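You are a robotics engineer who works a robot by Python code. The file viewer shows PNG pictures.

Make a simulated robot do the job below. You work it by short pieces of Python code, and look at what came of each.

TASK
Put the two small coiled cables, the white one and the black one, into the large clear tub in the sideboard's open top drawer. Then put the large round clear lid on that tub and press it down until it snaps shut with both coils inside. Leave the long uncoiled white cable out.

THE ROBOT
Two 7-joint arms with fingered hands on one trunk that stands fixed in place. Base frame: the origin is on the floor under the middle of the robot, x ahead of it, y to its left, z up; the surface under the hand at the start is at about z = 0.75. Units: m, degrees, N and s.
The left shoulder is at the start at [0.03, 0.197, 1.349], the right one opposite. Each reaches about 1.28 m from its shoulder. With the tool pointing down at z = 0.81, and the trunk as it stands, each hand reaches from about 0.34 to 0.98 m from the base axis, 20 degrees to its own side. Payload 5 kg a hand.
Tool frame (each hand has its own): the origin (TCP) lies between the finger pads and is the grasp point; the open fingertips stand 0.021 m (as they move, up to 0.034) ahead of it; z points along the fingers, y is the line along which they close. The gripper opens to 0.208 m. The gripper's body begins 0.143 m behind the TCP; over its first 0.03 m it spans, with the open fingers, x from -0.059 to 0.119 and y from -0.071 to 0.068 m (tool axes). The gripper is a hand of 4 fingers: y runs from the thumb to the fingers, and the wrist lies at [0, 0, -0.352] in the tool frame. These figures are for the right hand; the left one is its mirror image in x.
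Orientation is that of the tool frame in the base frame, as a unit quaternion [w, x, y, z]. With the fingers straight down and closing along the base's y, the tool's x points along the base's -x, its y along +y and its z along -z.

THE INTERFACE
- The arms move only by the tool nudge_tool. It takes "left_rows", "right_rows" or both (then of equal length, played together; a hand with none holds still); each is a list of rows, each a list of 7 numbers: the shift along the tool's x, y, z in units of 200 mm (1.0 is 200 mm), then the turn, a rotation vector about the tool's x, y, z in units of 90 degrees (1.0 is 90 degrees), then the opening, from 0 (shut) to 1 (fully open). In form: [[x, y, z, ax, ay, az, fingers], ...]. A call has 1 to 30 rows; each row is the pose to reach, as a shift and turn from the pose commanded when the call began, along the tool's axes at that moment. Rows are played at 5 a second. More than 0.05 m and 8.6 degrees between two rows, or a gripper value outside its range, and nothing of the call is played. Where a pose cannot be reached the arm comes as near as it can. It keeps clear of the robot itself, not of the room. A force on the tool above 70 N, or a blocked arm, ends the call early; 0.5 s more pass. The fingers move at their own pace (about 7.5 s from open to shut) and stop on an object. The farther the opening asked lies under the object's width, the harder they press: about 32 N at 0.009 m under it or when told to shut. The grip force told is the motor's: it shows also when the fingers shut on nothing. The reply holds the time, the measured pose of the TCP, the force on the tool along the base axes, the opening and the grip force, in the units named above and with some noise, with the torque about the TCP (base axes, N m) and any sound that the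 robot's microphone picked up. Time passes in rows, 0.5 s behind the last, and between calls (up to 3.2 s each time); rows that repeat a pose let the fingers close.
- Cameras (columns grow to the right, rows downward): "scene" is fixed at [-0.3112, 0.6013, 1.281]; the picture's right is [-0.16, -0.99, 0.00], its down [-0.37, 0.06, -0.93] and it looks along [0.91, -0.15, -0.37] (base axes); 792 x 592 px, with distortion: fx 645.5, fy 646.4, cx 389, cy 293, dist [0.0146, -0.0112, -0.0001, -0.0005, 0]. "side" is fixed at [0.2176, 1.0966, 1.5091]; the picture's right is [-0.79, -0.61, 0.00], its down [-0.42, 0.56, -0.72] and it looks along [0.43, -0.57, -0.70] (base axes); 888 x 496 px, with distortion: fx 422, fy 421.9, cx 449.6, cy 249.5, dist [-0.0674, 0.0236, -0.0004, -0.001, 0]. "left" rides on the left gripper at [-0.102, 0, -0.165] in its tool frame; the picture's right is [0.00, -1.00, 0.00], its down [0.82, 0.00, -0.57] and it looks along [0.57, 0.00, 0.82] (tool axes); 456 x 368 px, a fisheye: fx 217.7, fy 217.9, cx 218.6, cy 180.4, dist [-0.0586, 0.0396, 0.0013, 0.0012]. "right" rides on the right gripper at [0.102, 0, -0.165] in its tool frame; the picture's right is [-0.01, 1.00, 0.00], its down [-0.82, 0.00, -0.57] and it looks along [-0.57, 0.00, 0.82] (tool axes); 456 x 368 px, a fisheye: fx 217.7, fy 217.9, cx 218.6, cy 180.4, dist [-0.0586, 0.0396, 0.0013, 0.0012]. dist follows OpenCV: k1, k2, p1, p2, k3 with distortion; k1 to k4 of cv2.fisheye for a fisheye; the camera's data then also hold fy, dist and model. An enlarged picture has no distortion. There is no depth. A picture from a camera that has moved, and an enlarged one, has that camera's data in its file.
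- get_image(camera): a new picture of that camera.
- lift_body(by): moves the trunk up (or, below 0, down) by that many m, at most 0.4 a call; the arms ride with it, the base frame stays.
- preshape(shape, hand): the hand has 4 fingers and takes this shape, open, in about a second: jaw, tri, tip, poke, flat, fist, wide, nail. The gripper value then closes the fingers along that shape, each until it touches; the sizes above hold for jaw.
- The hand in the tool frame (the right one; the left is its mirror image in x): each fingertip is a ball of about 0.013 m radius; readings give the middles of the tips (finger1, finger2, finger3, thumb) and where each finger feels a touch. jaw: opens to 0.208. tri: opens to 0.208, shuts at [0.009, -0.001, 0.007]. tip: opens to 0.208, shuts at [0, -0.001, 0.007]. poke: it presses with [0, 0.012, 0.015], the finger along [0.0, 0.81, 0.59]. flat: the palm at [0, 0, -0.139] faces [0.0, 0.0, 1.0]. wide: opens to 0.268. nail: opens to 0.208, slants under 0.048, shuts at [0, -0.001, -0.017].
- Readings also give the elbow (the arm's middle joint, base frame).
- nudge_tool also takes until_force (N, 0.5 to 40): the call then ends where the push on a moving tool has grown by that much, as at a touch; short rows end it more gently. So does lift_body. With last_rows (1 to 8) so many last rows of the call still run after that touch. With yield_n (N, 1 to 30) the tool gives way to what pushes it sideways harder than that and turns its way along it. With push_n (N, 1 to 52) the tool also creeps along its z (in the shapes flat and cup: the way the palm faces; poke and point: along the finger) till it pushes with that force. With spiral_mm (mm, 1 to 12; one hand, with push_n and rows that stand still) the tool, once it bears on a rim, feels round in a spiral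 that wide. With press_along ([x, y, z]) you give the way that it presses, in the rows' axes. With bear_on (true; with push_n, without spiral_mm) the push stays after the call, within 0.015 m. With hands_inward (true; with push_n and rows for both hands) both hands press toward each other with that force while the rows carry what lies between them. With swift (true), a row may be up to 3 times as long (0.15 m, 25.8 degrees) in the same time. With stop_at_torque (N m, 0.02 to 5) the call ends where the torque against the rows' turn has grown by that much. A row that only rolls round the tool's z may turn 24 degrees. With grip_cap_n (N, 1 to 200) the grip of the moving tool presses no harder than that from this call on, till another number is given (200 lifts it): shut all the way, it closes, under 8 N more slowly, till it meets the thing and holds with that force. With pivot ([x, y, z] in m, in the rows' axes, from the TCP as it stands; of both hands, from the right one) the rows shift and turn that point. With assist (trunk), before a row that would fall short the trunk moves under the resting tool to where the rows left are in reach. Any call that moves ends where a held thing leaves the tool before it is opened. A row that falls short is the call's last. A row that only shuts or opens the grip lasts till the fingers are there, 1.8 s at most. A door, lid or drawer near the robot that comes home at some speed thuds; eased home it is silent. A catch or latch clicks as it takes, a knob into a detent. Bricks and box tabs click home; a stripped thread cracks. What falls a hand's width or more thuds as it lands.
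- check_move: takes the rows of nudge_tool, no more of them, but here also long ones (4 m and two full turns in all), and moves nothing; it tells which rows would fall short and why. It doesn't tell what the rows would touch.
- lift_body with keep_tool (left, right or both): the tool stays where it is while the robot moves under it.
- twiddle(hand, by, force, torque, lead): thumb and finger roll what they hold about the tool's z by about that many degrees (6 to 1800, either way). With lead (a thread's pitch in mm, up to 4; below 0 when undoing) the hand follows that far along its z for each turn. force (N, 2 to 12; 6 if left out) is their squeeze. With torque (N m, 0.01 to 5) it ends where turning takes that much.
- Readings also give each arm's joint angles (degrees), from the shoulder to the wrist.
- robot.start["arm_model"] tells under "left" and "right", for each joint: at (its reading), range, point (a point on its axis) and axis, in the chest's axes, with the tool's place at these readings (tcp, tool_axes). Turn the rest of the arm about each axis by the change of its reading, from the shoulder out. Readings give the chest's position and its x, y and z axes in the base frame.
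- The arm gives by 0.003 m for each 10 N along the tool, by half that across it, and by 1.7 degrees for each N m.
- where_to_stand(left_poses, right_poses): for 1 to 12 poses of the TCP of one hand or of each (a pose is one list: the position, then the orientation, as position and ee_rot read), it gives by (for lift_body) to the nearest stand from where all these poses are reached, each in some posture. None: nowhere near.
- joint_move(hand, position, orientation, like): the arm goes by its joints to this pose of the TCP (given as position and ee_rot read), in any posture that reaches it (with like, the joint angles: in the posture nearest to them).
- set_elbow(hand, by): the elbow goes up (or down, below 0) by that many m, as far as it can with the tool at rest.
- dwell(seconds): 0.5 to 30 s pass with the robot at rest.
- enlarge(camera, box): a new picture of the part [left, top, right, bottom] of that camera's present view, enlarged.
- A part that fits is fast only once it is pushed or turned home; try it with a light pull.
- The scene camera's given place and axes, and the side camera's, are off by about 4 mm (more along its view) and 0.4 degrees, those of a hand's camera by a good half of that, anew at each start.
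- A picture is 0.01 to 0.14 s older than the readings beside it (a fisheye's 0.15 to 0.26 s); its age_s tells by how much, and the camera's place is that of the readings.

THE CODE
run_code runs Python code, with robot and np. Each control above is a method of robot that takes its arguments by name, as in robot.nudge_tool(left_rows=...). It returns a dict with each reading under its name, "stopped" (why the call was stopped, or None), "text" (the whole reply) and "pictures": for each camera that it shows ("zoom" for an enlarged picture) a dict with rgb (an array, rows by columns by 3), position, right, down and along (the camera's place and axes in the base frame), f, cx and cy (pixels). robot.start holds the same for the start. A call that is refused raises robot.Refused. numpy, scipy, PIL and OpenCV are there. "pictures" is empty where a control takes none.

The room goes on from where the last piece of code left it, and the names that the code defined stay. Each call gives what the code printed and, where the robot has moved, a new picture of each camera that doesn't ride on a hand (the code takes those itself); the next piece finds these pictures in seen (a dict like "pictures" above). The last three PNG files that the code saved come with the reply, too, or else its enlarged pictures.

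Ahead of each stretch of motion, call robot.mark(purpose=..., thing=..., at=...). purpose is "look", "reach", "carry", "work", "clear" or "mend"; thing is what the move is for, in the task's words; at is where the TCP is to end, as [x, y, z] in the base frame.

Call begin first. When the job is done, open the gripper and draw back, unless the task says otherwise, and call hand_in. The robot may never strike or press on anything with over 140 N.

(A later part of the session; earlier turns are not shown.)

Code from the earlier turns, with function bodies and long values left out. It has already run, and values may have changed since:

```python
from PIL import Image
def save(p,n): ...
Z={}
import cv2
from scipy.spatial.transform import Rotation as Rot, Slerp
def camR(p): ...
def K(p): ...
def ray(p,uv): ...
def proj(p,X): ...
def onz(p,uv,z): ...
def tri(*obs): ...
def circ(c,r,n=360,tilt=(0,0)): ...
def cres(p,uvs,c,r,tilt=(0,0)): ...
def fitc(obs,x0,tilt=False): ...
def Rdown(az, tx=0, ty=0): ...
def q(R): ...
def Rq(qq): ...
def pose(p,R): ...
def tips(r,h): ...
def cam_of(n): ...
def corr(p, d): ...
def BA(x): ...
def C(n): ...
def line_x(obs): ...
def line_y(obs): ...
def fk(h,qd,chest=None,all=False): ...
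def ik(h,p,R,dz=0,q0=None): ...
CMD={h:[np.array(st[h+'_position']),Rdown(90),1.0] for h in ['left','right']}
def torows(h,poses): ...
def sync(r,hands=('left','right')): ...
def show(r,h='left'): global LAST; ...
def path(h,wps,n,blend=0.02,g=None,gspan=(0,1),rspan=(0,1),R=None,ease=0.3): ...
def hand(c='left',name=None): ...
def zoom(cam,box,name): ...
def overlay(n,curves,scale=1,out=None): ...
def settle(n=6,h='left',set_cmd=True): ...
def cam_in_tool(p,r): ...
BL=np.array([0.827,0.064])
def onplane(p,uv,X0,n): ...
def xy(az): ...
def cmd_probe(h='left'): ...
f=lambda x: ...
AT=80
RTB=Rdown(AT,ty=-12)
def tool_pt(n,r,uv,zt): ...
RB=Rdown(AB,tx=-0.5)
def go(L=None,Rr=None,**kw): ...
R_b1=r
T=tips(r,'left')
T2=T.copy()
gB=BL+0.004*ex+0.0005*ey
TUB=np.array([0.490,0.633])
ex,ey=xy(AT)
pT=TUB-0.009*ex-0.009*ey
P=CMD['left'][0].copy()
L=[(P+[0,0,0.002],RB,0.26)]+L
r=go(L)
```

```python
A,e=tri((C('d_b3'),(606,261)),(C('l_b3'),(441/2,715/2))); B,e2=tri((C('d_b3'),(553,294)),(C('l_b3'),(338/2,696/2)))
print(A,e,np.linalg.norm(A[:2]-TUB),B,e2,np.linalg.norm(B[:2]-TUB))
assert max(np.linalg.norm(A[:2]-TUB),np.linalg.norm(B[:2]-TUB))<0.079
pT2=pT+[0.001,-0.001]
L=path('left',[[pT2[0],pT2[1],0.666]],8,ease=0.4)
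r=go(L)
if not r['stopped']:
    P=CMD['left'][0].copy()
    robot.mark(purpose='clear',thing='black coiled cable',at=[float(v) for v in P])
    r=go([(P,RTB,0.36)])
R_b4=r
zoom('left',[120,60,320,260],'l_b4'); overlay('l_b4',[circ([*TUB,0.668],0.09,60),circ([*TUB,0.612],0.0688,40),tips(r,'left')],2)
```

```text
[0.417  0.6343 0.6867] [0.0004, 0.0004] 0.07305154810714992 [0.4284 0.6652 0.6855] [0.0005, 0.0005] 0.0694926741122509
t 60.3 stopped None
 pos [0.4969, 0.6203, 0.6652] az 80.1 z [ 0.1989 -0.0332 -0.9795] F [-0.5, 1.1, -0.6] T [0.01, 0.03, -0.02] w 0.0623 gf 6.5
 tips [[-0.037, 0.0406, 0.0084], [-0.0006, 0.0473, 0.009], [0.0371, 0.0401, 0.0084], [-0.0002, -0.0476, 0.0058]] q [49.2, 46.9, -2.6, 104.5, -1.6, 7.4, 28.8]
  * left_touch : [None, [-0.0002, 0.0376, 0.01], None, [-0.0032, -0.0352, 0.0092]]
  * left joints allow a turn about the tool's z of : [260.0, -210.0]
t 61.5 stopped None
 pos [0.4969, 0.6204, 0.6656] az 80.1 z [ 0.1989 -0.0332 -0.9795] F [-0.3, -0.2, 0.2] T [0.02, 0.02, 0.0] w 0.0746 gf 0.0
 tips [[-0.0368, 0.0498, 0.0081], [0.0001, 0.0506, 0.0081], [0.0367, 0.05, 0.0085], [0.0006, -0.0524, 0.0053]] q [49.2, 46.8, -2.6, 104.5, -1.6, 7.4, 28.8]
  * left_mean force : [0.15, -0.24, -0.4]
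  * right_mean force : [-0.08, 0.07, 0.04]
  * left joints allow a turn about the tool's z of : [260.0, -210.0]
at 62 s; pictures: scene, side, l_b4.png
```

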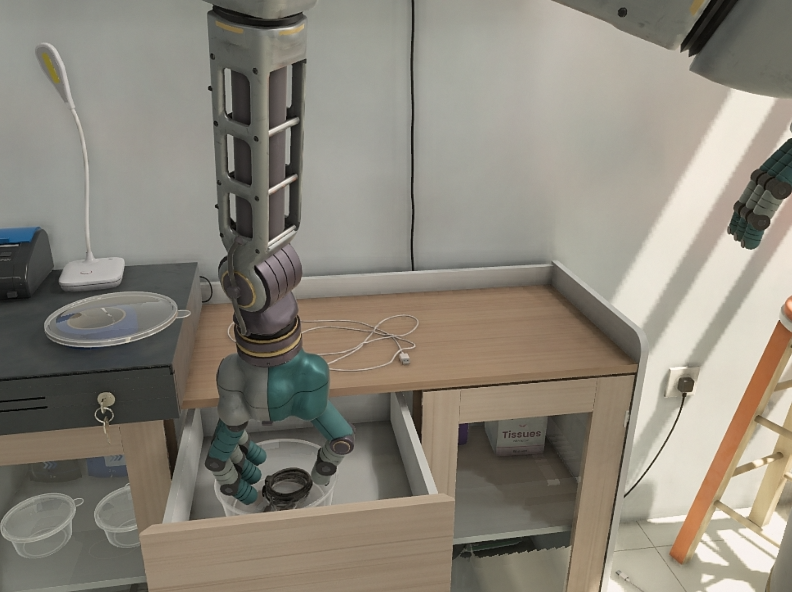

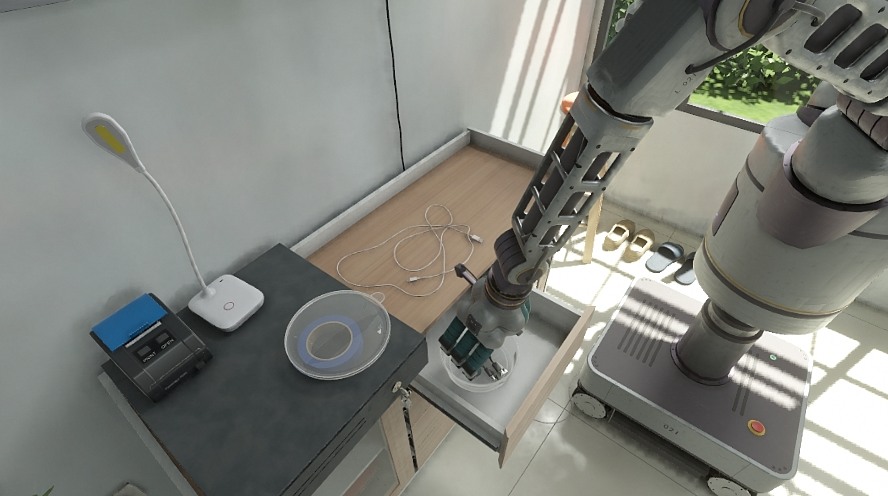

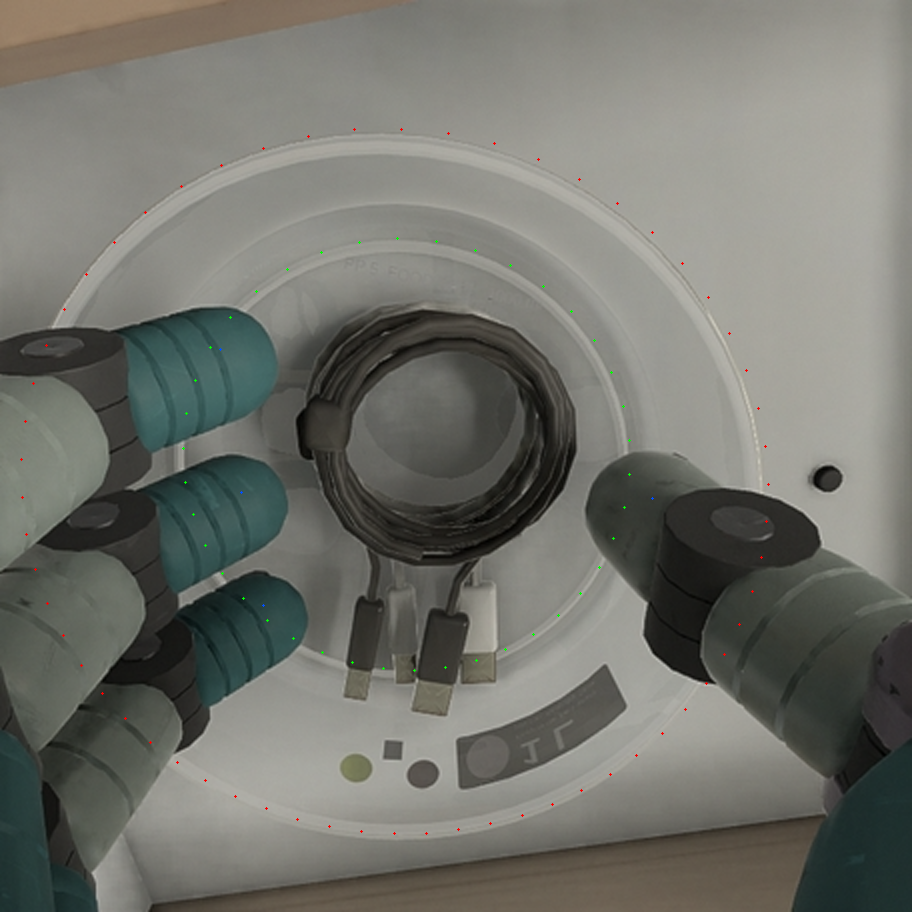

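```python
LID=np.array([0.648,0.8673]); AL=114; RL=Rdown(AL)
CMD['left'][1]=Rot.concatenate([Rq(R_b4['left_ee_rot']),Rq(R_b4['left_ee_rot']),RTB]).mean(); CMD['left'][0]=cmd_probe()
P=CMD['left'][0].copy()
robot.mark(purpose='reach',thing='large round clear lid',at=[float(LID[0]),float(LID[1]),0.877])
L=path('left',[[P[0],P[1],0.95],[LID[0]-0.01,LID[1]-0.015,0.975],[LID[0],LID[1],0.915]],28,blend=0.025,R=RL,rspan=(0.22,0.9),g=1.0,gspan=(0.18,0.75),ease=0.25)
print(robot.check_move(left_rows=torows('left',L+[([*LID,0.876],RL,1.0)]))['text'])
# clearance of the fingers to the cash box
worst=9
for p,R,g in L:
    for x in (-0.037,0,0.037):
        t=p+R.apply([x,0.013+0.104*g,0.008]); d=np.linalg.norm(np.maximum([0.525-t[0],0.767-t[1],t[2]-0.876],0))-0.016; worst=min(worst,d)
print('clear',worst); assert worst>0.01
r=go(L); R_d1=r
hand('left','l_d1')
zoom('scene',[20,240,220,380],'s_d1'); zoom('side',[260,255,420,395],'d_d1')
cv=[circ([*LID,0.874],0.0945,60),circ([*LID,0.865],0.0945,60),tips(r,'left')]
overlay('l_d1',cv,2);overlay('s_d1',cv);overlay('d_d1',cv)
```

```text
every row is in reach
left fingertips at the last pose, as now bent (base frame): [[0.66, 0.928, 0.868], [0.626, 0.914, 0.868], [0.593, 0.898, 0.868], [0.668, 0.82, 0.871]]
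clear 0.015000000000000027
t 68.3 stopped None
 pos [0.647, 0.8662, 0.9158] az 114.0 z [ 0.0028 -0.0035 -1.    ] F [0.2, -0.6, 0.6] T [0.01, -0.03, 0.02] w 0.2077 gf 0.1
 tips [[-0.0369, 0.1174, 0.009], [0.0002, 0.1165, 0.0092], [0.0374, 0.1174, 0.008], [-0.0003, -0.1197, 0.0061]] q [40.6, 58.4, -17.1, 33.4, 1.7, 74.0, 65.9]
  * left joints allow a turn about the tool's z of : [250.0, -110.0]
at 68 s; pictures: scene, side, l_d1.png, s_d1.png, d_d1.png
```

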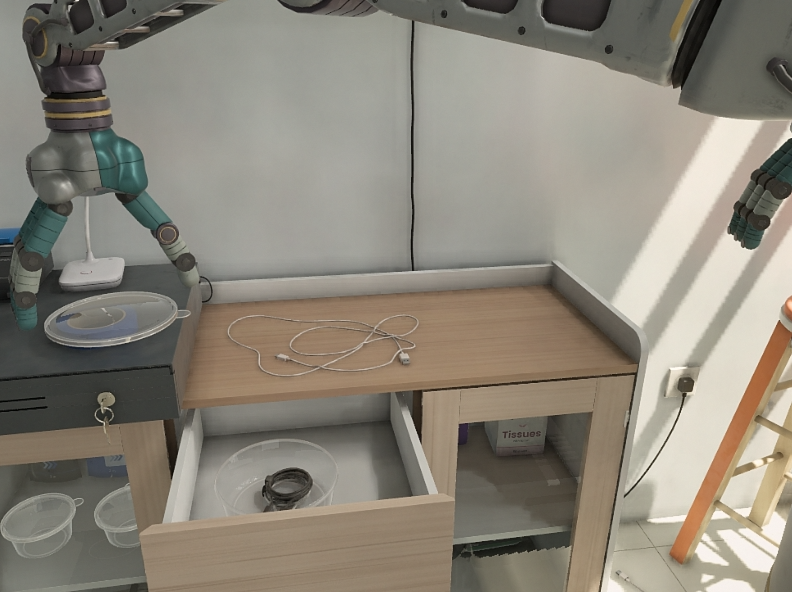

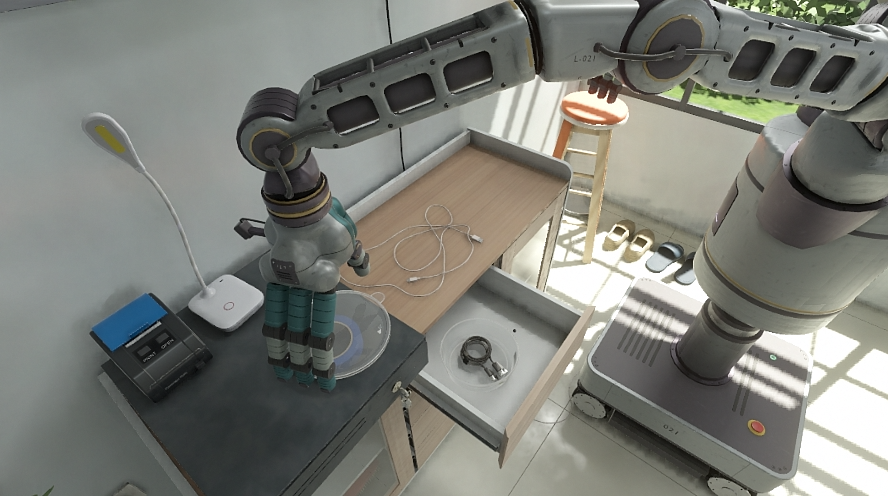

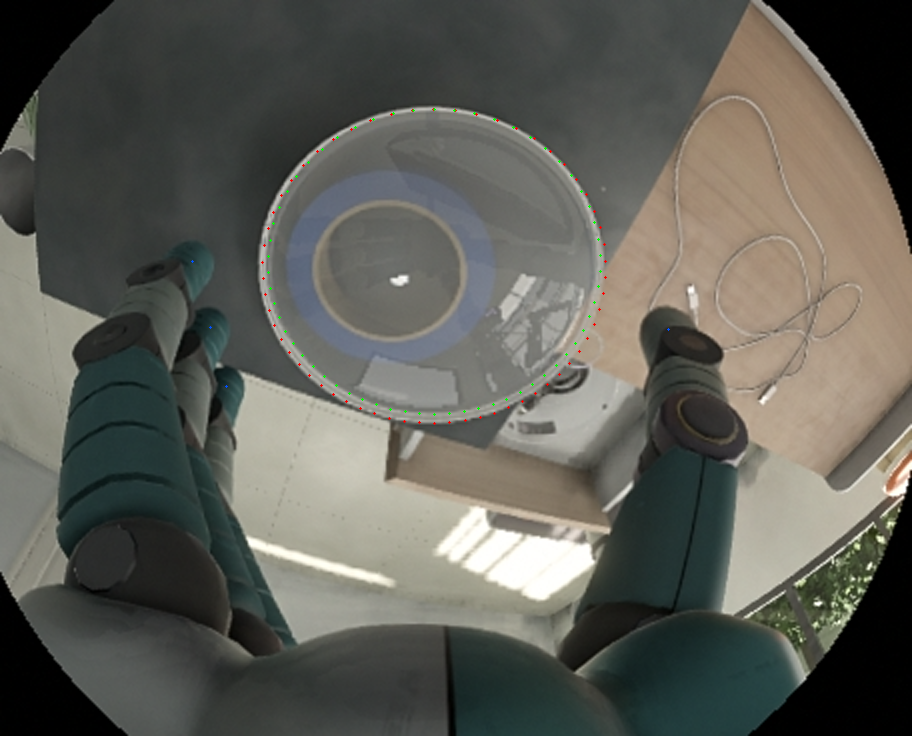

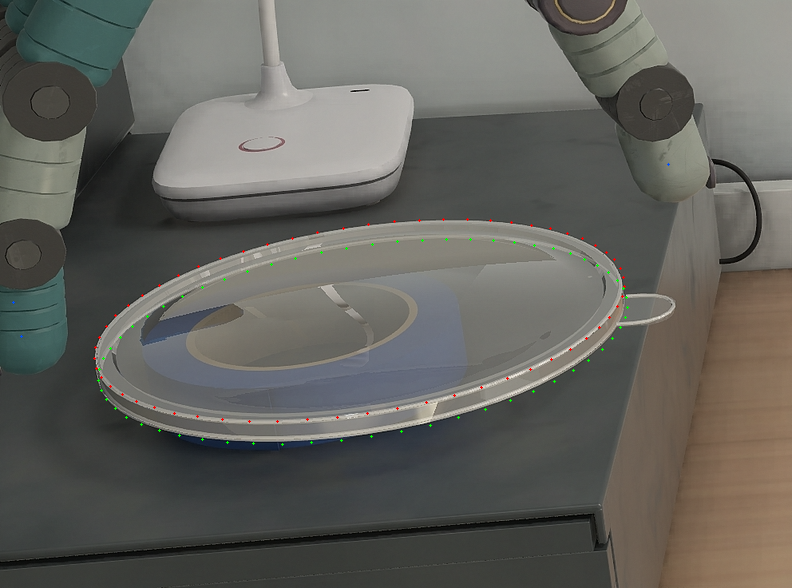

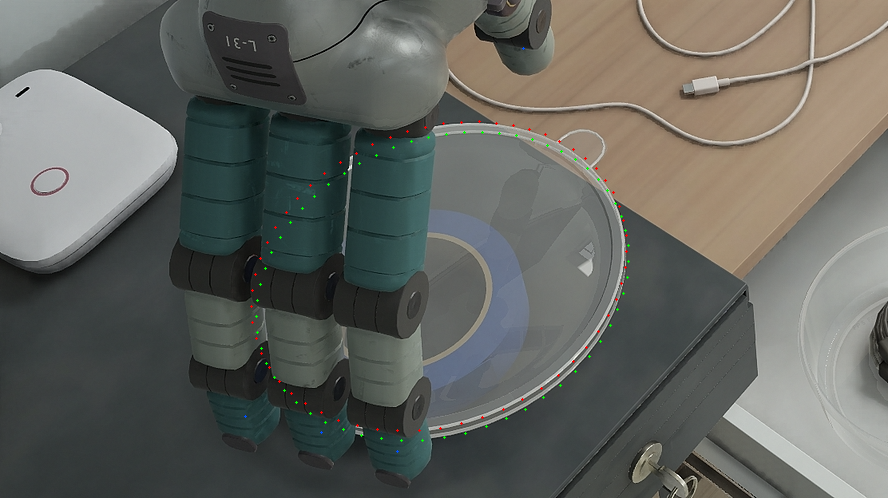

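```python
zoom('left',[120,40,312,222],'l_d1z'); overlay('l_d1z',cv,2)
```

```text
at 68 s; pictures: l_d1z.png
```

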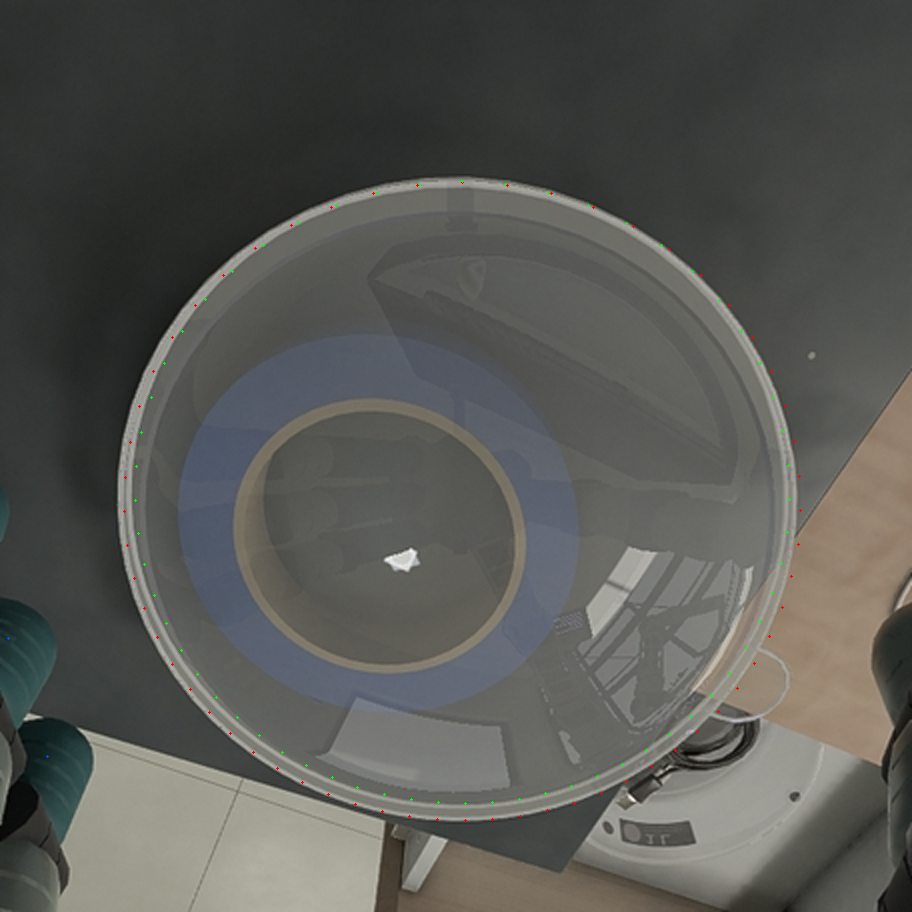

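```python
ex,ey=xy(AL); gL=LID+0.0017*ey-0.0015*ex
CMD['left'][1]=Rot.concatenate([Rq(R_d1['left_ee_rot']),Rq(R_d1['left_ee_rot']),RL]).mean(); CMD['left'][0]=cmd_probe(); print(CMD['left'][0])
r=go(path('left',[[gL[0],gL[1],0.876]],6,R=RL,ease=0.45)); R_d2=r
hand('left','l_d2')
zoom('scene',[5,255,215,385],'s_d2')
cv=[circ([*LID,0.874],0.0945,60),circ([*LID,0.866],0.0945,60),tips(r,'left')]
overlay('l_d2',cv,2);overlay('s_d2',cv)
```

```text
[0.6469 0.8674 0.9155]
t 69.9 stopped None
 pos [0.6483, 0.87, 0.8761] az 114.0 z [ 0.002   0.0004 -1.    ] F [0.6, -0.4, -0.1] T [-0.01, -0.01, 0.03] w 0.2077 gf 0.0
 tips [[-0.0369, 0.1174, 0.009], [0.0002, 0.1165, 0.0092], [0.0374, 0.1174, 0.008], [-0.0003, -0.1197, 0.0061]] q [41.4, 61.7, -17.1, 31.6, 1.8, 72.3, 66.0]
  * left joints allow a turn about the tool's z of : [250.0, -110.0]
at 70 s; pictures: scene, side, l_d2.png, s_d2.png
```

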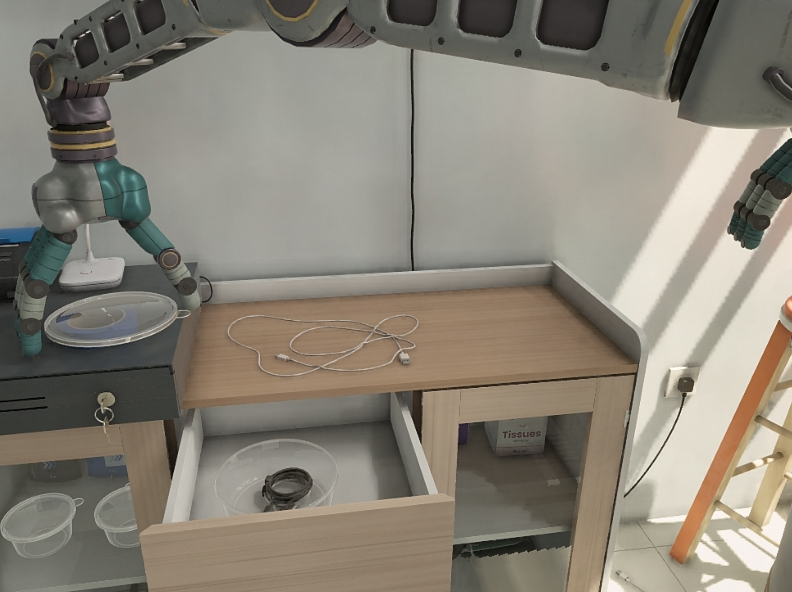

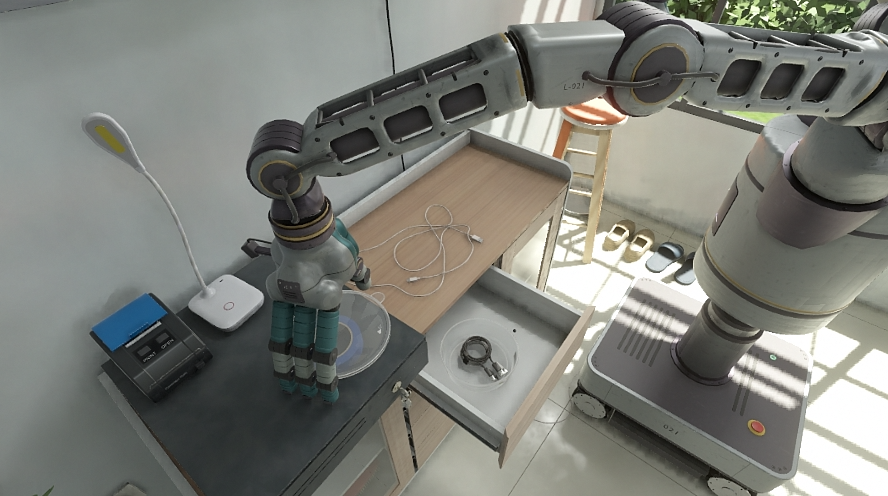

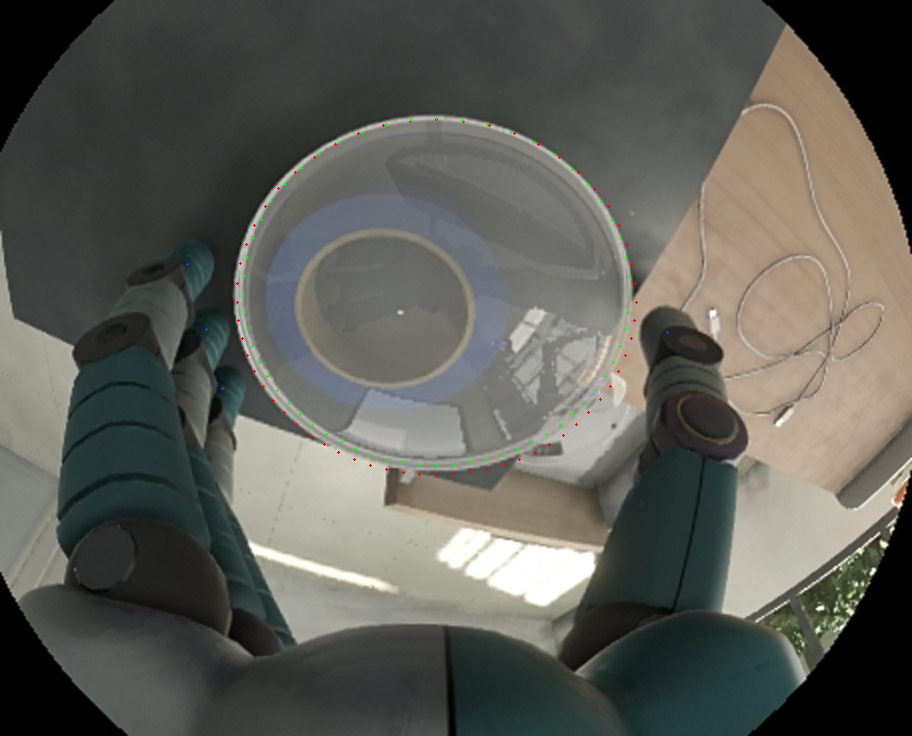

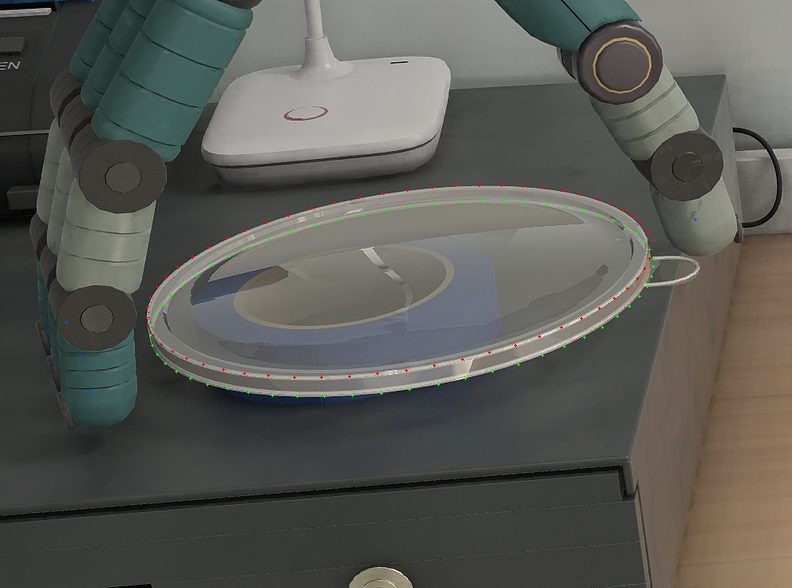

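```python
P=CMD['left'][0].copy()
r=go([(P,RL,0.80)]*2,grip_cap_n=14); R_d3=r
hand('left','l_d3')
zoom('scene',[5,255,215,385],'s_d3')
cv=[circ([*LID,0.874],0.0945,60),circ([*LID,0.866],0.0945,60),tips(r,'left')]
overlay('l_d3',cv,2);overlay('s_d3',cv)
```

```text
t 71.4 stopped None
 pos [0.6482, 0.8702, 0.8762] az 114.0 z [ 0.002   0.0004 -1.    ] F [0.7, 0.5, 0.7] T [0.0, 0.03, -0.03] w 0.1806 gf 13.7
 tips [[-0.0368, 0.0982, 0.0103], [0.0007, 0.1039, 0.0083], [0.0368, 0.0984, 0.0094], [0.0, -0.1077, 0.0057]] q [41.4, 61.7, -17.1, 31.7, 1.8, 72.3, 66.0]
  * left_mean force : [-0.03, -0.06, 0.25]
  * left_touch : [[-0.0341, 0.088, 0.0086], [-0.0014, 0.0934, 0.0082], [0.0327, 0.0874, 0.0093], [0.0012, -0.0952, 0.0059]]
  * right_mean force : [0.02, 0.27, -0.28]
  * left joints allow a turn about the tool's z of : [250.0, -110.0]
at 71 s; pictures: scene, side, l_d3.png, s_d3.png
```

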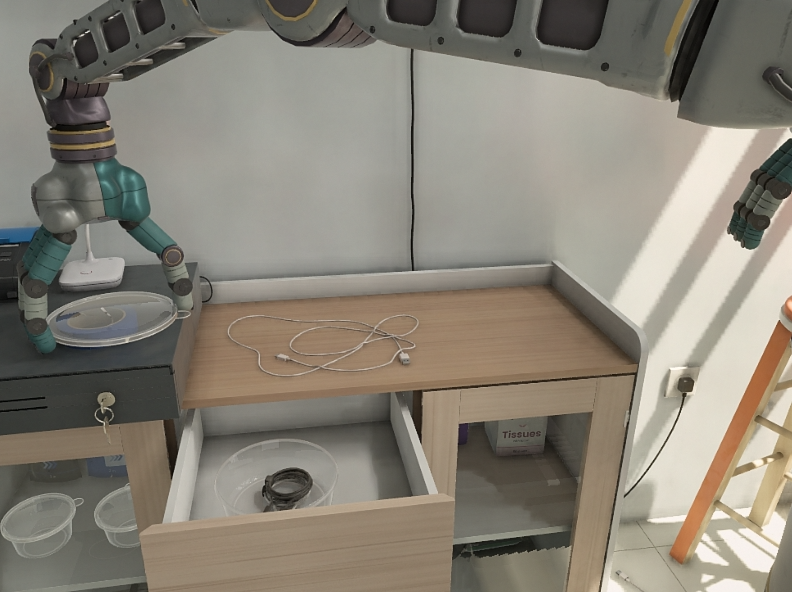

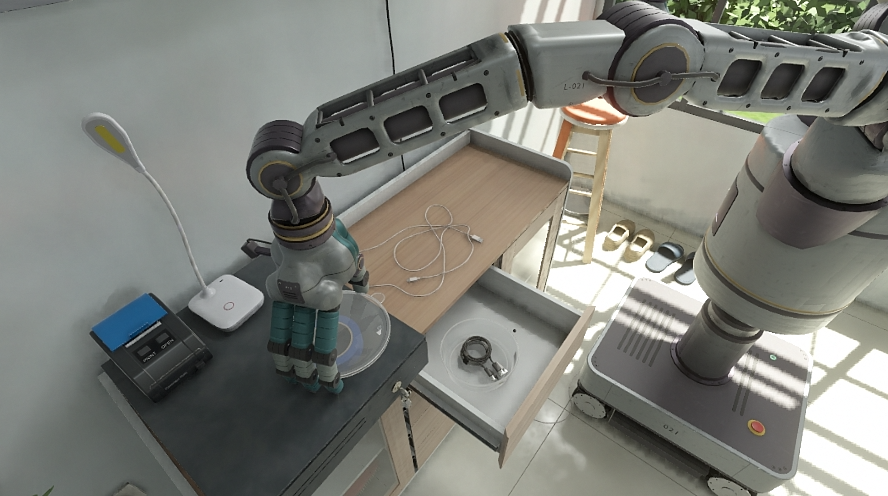

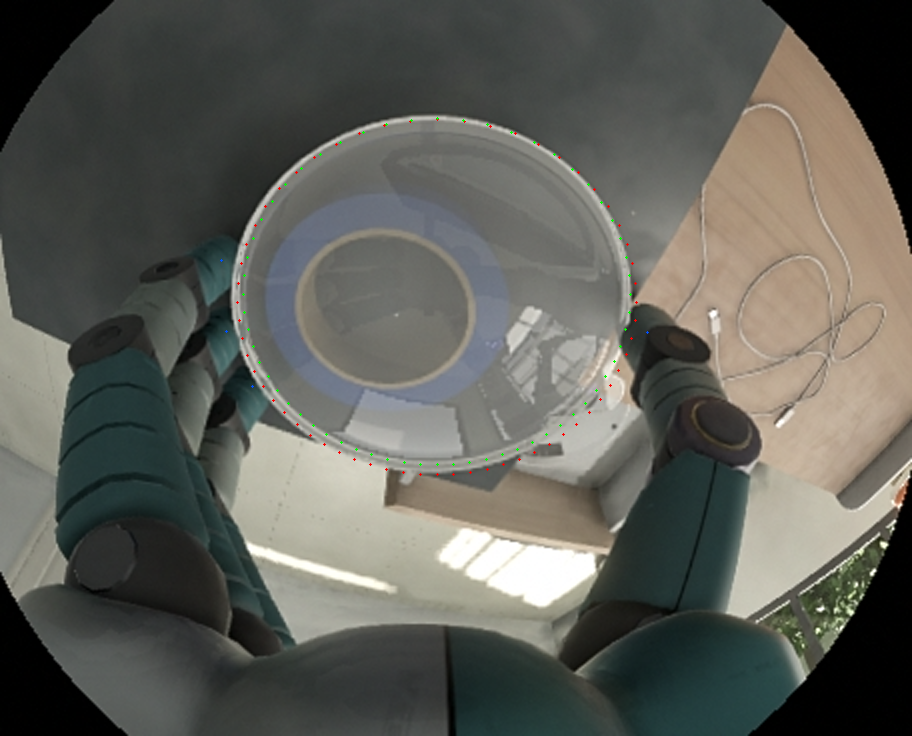

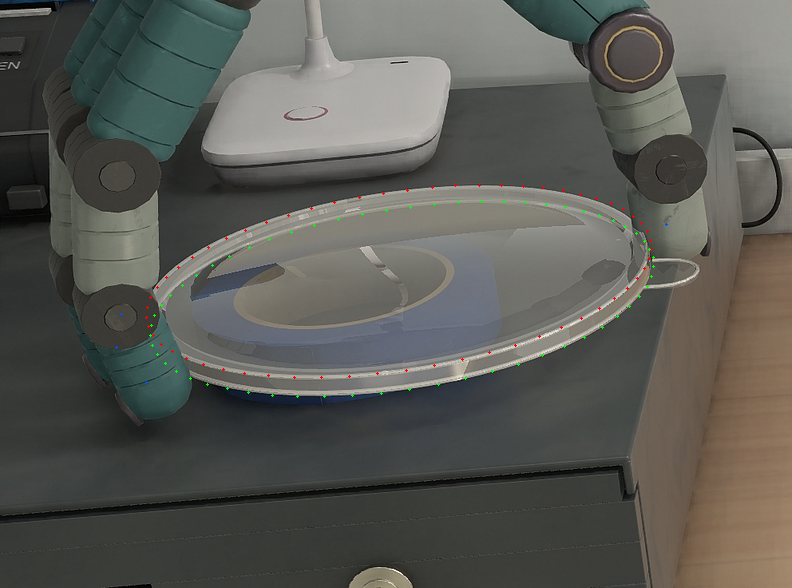

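```python
R3=Rq(R_d3['left_ee_rot']);p3=np.array(R_d3['left_position'])
for nm,n,uv,xx in [('f3 j3 open','s_d2',(96,315),.053),('f3 j3','s_d3',(120,315),.053),('f3 j2','s_d3',(116,176),.054),('f3 tip','s_d3',(156,386),.037),('th j3','s_d3',(672,166),.017)]:
    print(nm,R3.inv().apply(onplane(C(n),uv,p3+R3.apply([xx,0,0]),R3.apply([1,0,0]))-p3))
zoom('side',[430,310,530,400],'d_tub4'); zoom('scene',[200,420,350,532],'s_tub4')
TUB=np.array([0.4897,0.6335]); R90=Rdown(90)
robot.mark(purpose='carry',thing='large round clear lid',at=[float(TUB[0]),float(TUB[1]),0.675])
P=CMD['left'][0].copy()
L=path('left',[[P[0],P[1],0.925],[0.476,0.618,0.925],[0.476,0.620,0.725],[0.487,0.630,0.694]],29,blend=0.016,R=R90,rspan=(0.2,0.55),ease=0.3)
L=[(P+[0,0,0.001],RL,0.8)]+L
for p,R,g in L[::2]: print(p, round(max((p+R.apply([x,0.128,0]))[1] for x in(-.054,0,.054)),3))
```

```text
f3 j3 open [ 0.053   0.1101 -0.0278]
f3 j3 [ 0.053   0.1027 -0.0259]
f3 j2 [ 0.054   0.0946 -0.0787]
f3 tip [0.037  0.0954 0.0116]
th j3 [ 0.017  -0.1085 -0.0268]
[0.6487 0.8695 0.877 ] 1.008
[0.6487 0.8694 0.8852] 1.008
[0.6481 0.8686 0.9062] 1.007
[0.6383 0.8543 0.9238] 0.993
[0.612 0.816 0.925] 0.955
[0.5805 0.7702 0.925 ] 0.908
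[0.549  0.7243 0.925 ] 0.859
[0.5175 0.6785 0.925 ] 0.809
[0.4866 0.6335 0.9239] 0.762
[0.476  0.6184 0.887 ] 0.746
[0.476  0.6189 0.8314] 0.747
[0.476  0.6195 0.7784] 0.747
[0.4766 0.6204 0.7375] 0.748
[0.4815 0.625  0.7107] 0.753
[0.4861 0.6292 0.6967] 0.757
at 71 s; pictures: d_tub4.png, s_tub4.png
```

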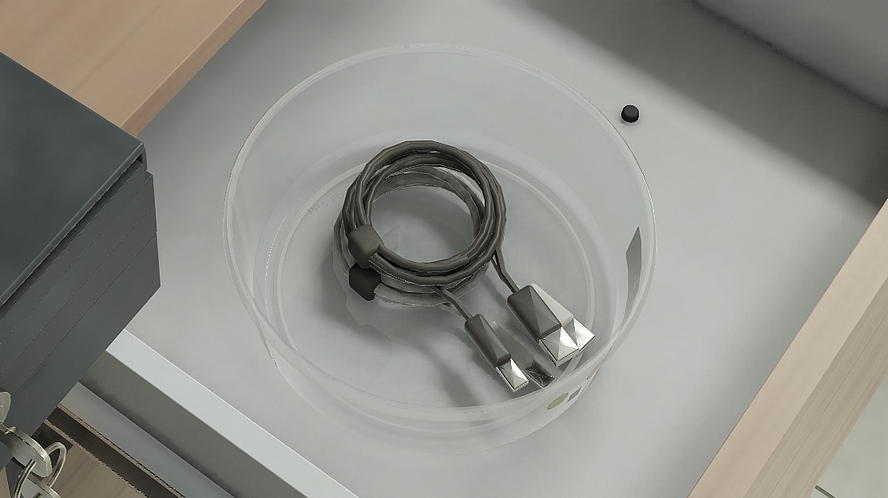

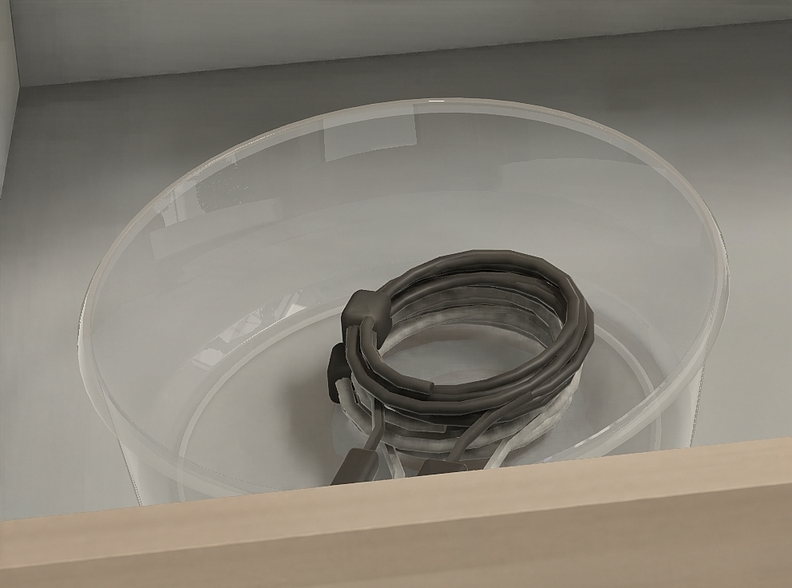

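```python
r=go(L); R_d4=r
zoom('left',[105,45,325,250],'l_d4'); zoom('side',[430,310,530,400],'d_d4'); zoom('scene',[180,410,370,540],'s_d4')
lc=np.array(r['left_position'])+[0,-0.001,-0.002]
cv=[circ(lc,0.0945,60),circ([*TUB,0.668],0.0905,60),tips(r,'left')]
overlay('l_d4',cv,2);overlay('s_d4',cv);overlay('d_d4',cv)
```

```text
t 78.0 stopped None
 pos [0.4869, 0.6307, 0.6937] az 90.1 z [-0.002 -0.002 -1.   ] F [1.3, -0.6, -0.6] T [0.1, 0.06, -0.03] w 0.1788 gf 15.0
 tips [[-0.0367, 0.0982, 0.009], [0.0007, 0.1039, 0.0083], [0.0368, 0.0984, 0.0094], [0.0, -0.1077, 0.0057]] q [35.8, 46.7, -14.2, 100.2, -11.0, 20.0, 55.5]
  * left_touch : [[-0.0341, 0.0886, 0.0078], [-0.001, 0.0938, 0.0078], [0.0331, 0.0876, 0.0078], [0.0007, -0.0951, 0.0064]]
  * left joints allow a turn about the tool's z of : [270.0, -180.0]
at 78 s; pictures: scene, side, l_d4.png, s_d4.png, d_d4.png
```

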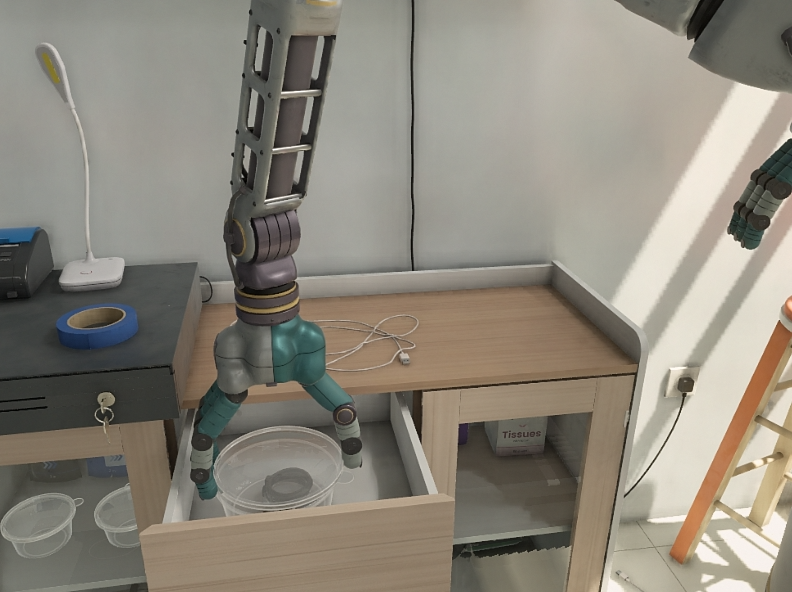

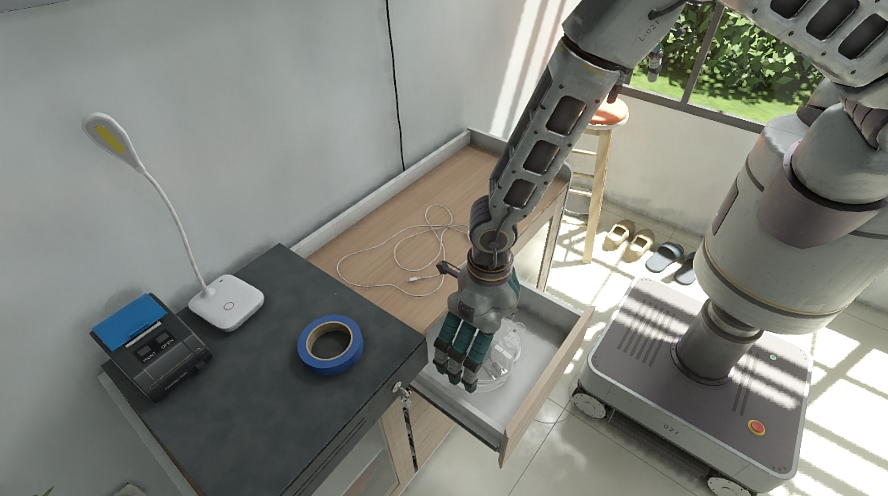

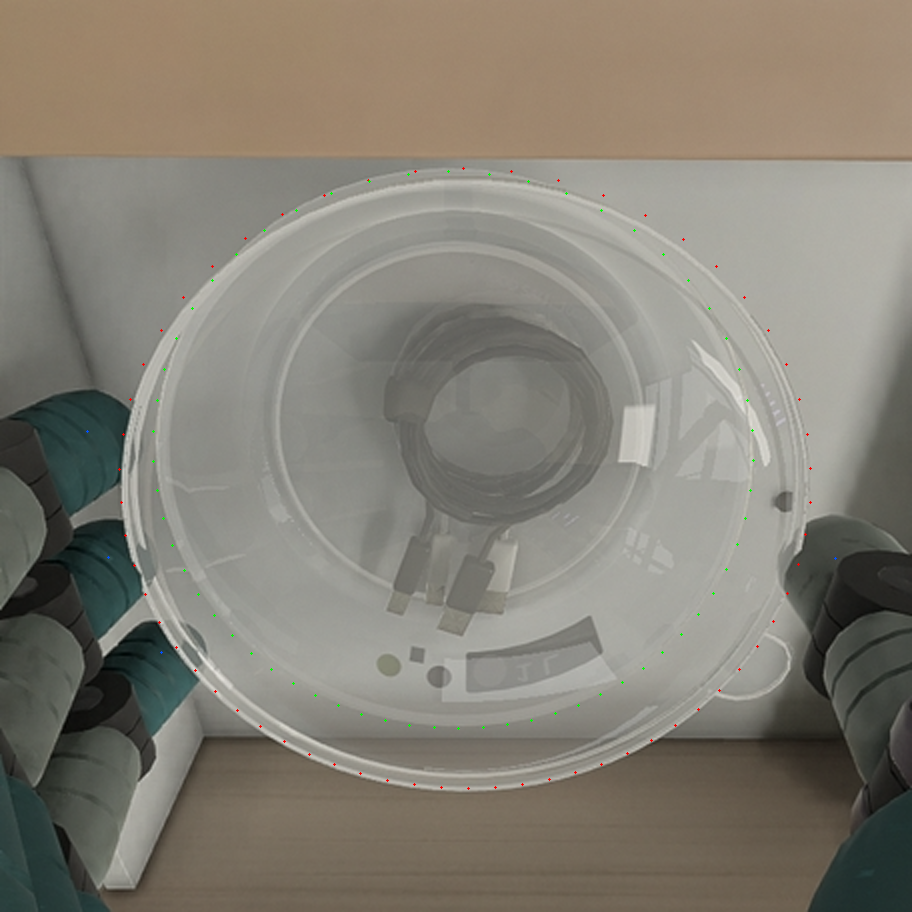

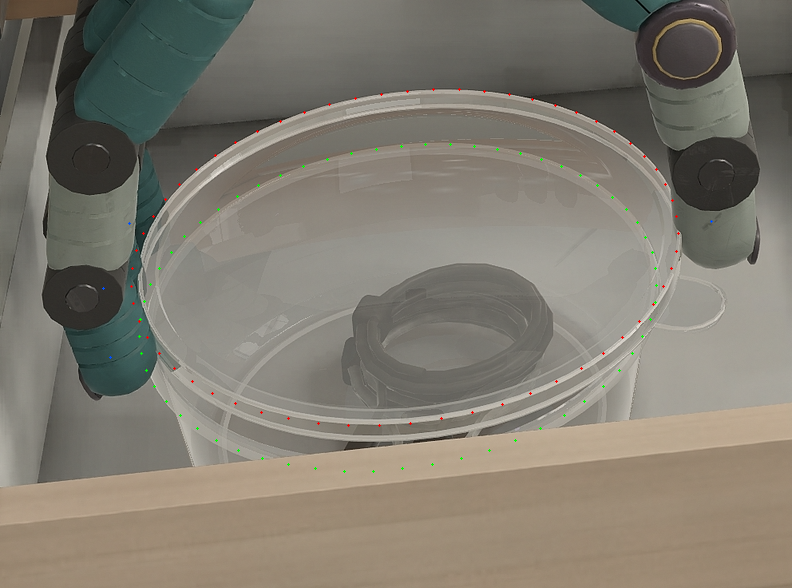

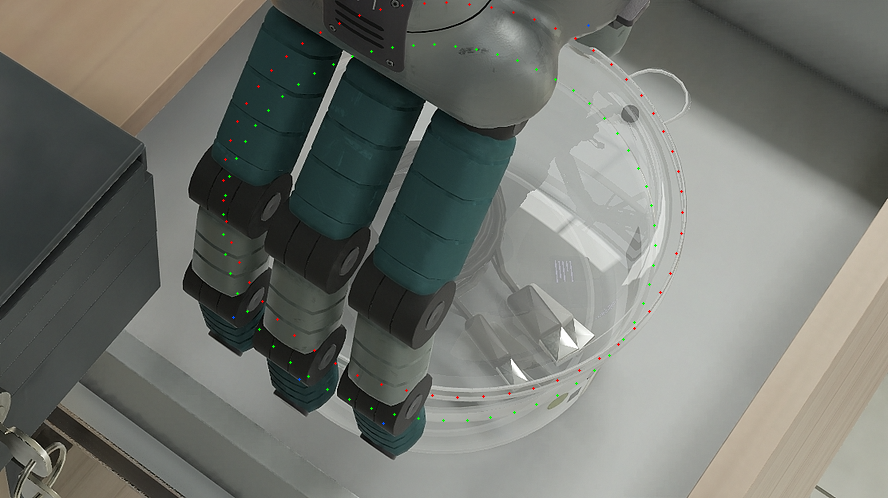

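```python
from scipy.ndimage import map_coordinates
def unwrap(names,c,r0=0.078,r1=0.104,na=720,dr=0.0001):
    a=np.radians(np.arange(na)*360/na); rr=np.arange(r1,r0-1e-9,-dr)
    X=np.stack([c[0]+np.outer(rr,np.cos(a)),c[1]+np.outer(rr,np.sin(a)),np.full((len(rr),na),c[2])],-1).reshape(-1,3)
    out=np.zeros((len(X),3)); done=np.zeros(len(X),bool)
    for n in names:
        p=C(n); U=proj(p,X); h,w=p['rgb'].shape[:2]; ok=(U[:,0]>1)&(U[:,0]<w-2)&(U[:,1]>1)&(U[:,1]<h-2)&~done
        for k in range(3): out[ok,k]=map_coordinates(p['rgb'][...,k].astype(float),[U[ok,1],U[ok,0]],order=1)
        done|=ok
    im=out.reshape(len(rr),na,3); m=np.median(im[im>0]); im=np.clip((im-m)*3+128,0,255).astype('uint8').copy()
    for v in (0.085,0.09,0.095,0.1):
        y=int(round((r1-v)/dr)); im[y,::6]=(255,0,0); cv2.putText(im,str(int(v*1000)),(0,y-2),0,0.35,(255,255,0))
    for d in range(0,360,45): im[::6,int(d*na/360)]=(0,255,0); cv2.putText(im,str(d),(int(d*na/360)+2,10),0,0.35,(0,255,0))
    return im
def quad(tag):
    ns=[]
    for i,b in enumerate([[105,48,220,150],[212,48,327,150],[105,142,220,245],[212,142,327,245]]):
        Z['l_%s%d'%(tag,i)]=robot.enlarge(camera='left',box=b)['pictures']['zoom']; ns.append('l_%s%d'%(tag,i))
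    return ns
ns=quad('q')
print([Z[n]['f'] for n in ns],Z['l_d4']['f'],lc)
Image.fromarray(np.vstack([unwrap(ns[::-1],lc),unwrap(['s_d4'],lc),unwrap(['d_d4'],lc)])).save('u_lid.png')
tc=[*TUB,0.668]
Image.fromarray(np.vstack([unwrap(ns[::-1],tc),unwrap(['s_tub4'],tc),unwrap(['d_tub4'],tc)])).save('u_tub.png')
```

```text
[649.2, 660.0, 742.2, 754.0] 338.5 [0.4869 0.6297 0.6917]
at 78 s; pictures: u_lid.png, u_tub.png
```

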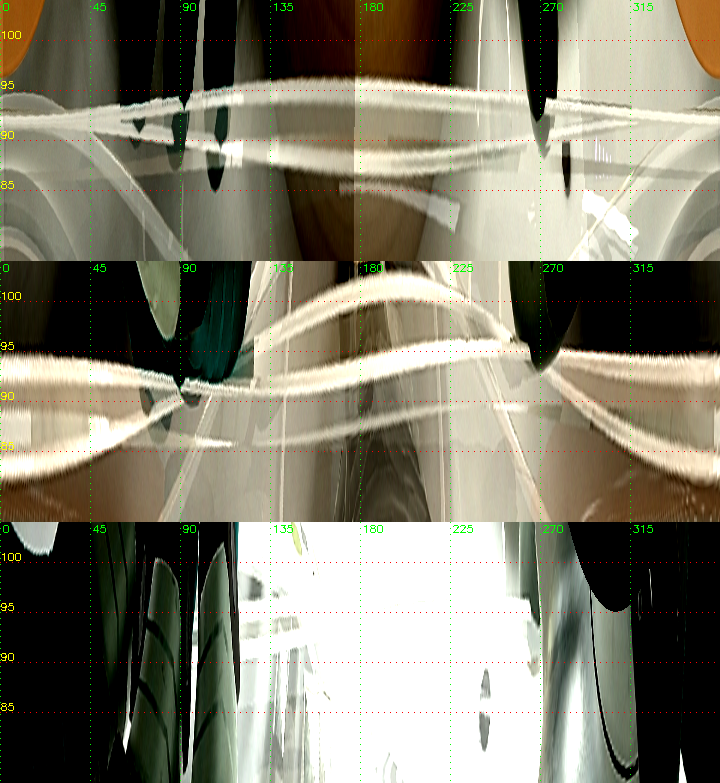

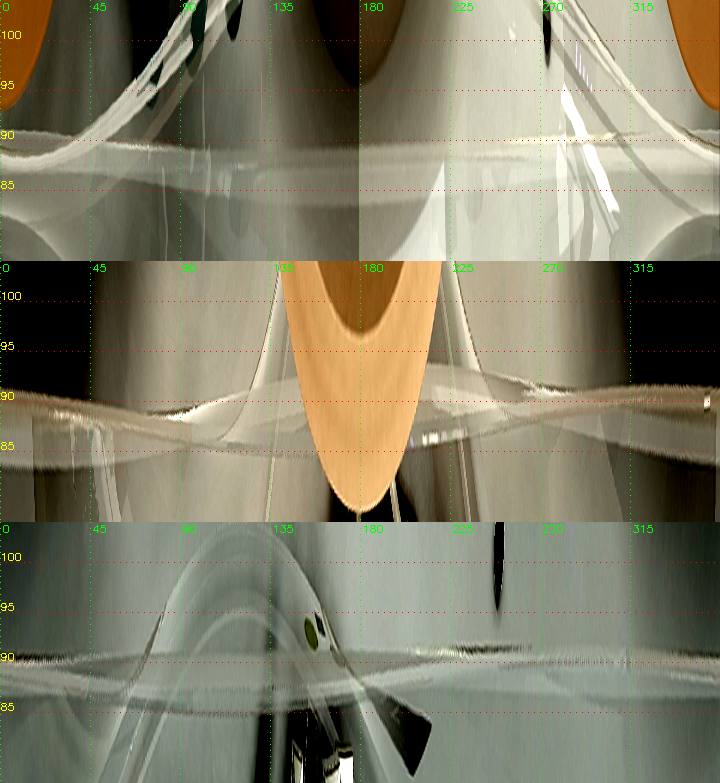

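```python
P=CMD['left'][0].copy(); pc=P[:2]+[0.0044,0.0037]
RP=Rot.from_rotvec([0.0012,-0.003,0])*R90; print(RP.apply([0,0,1]))
robot.mark(purpose='carry',thing='large round clear lid',at=[float(pc[0]),float(pc[1]),0.675])
L=[([P[0]+0.0024,P[1]+0.002,0.691],RP,0.8)]+[([pc[0],pc[1],z],RP,0.8) for z in [0.687,0.683,0.680,0.678,0.6765,0.675,0.6735,0.672,0.6705,0.669]]
r=go(L,until_force=4); R_d5=r
zoom('left',[105,45,325,250],'l_d5'); zoom('scene',[180,410,370,540],'s_d5')
overlay('l_d5',[],2)
ns=quad('q'); lc=np.array(r['left_position'])+[-0.001,-0.001,-0.002]
Image.fromarray(np.vstack([unwrap(ns[::-1],lc),unwrap(['s_d5'],lc)])).save('u_lid.png')
```

```text
[ 0.003   0.0012 -1.    ]
t 80.8 stopped stopped in row 11 (left hand): the force on the tool changed by as much as was asked; the commanded pose now lies on the row's line, as far along as the tool got
 pos [0.4926, 0.6337, 0.6714] az 89.9 z [ 0.002 -0.008 -1.   ] F [-0.4, 0.8, 1.5] T [-0.1, 0.02, -0.01] w 0.1782 gf 13.7
 tips [[-0.0367, 0.0982, 0.009], [0.0007, 0.1039, 0.0083], [0.0368, 0.0984, 0.0094], [-0.0004, -0.1081, 0.0061]] q [37.0, 49.2, -13.4, 97.7, -10.6, 19.9, 54.7]
  * left_touch : [[-0.0338, 0.0877, 0.0076], [-0.0013, 0.094, 0.0085], [0.0333, 0.0877, 0.0078], [0.001, -0.0949, 0.0048]]
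  * left joints allow a turn about the tool's z of : [270.0, -180.0]
  * heard : snap
  * stopped in row 11 (left hand) : the force on the tool changed by as much as was asked; the commanded pose now lies on the row's line, as far along as the tool got
 cmd now [0.4921 0.6341 0.6719]
at 81 s; pictures: scene, side, s_d5.png, l_d5.png, u_lid.png
```

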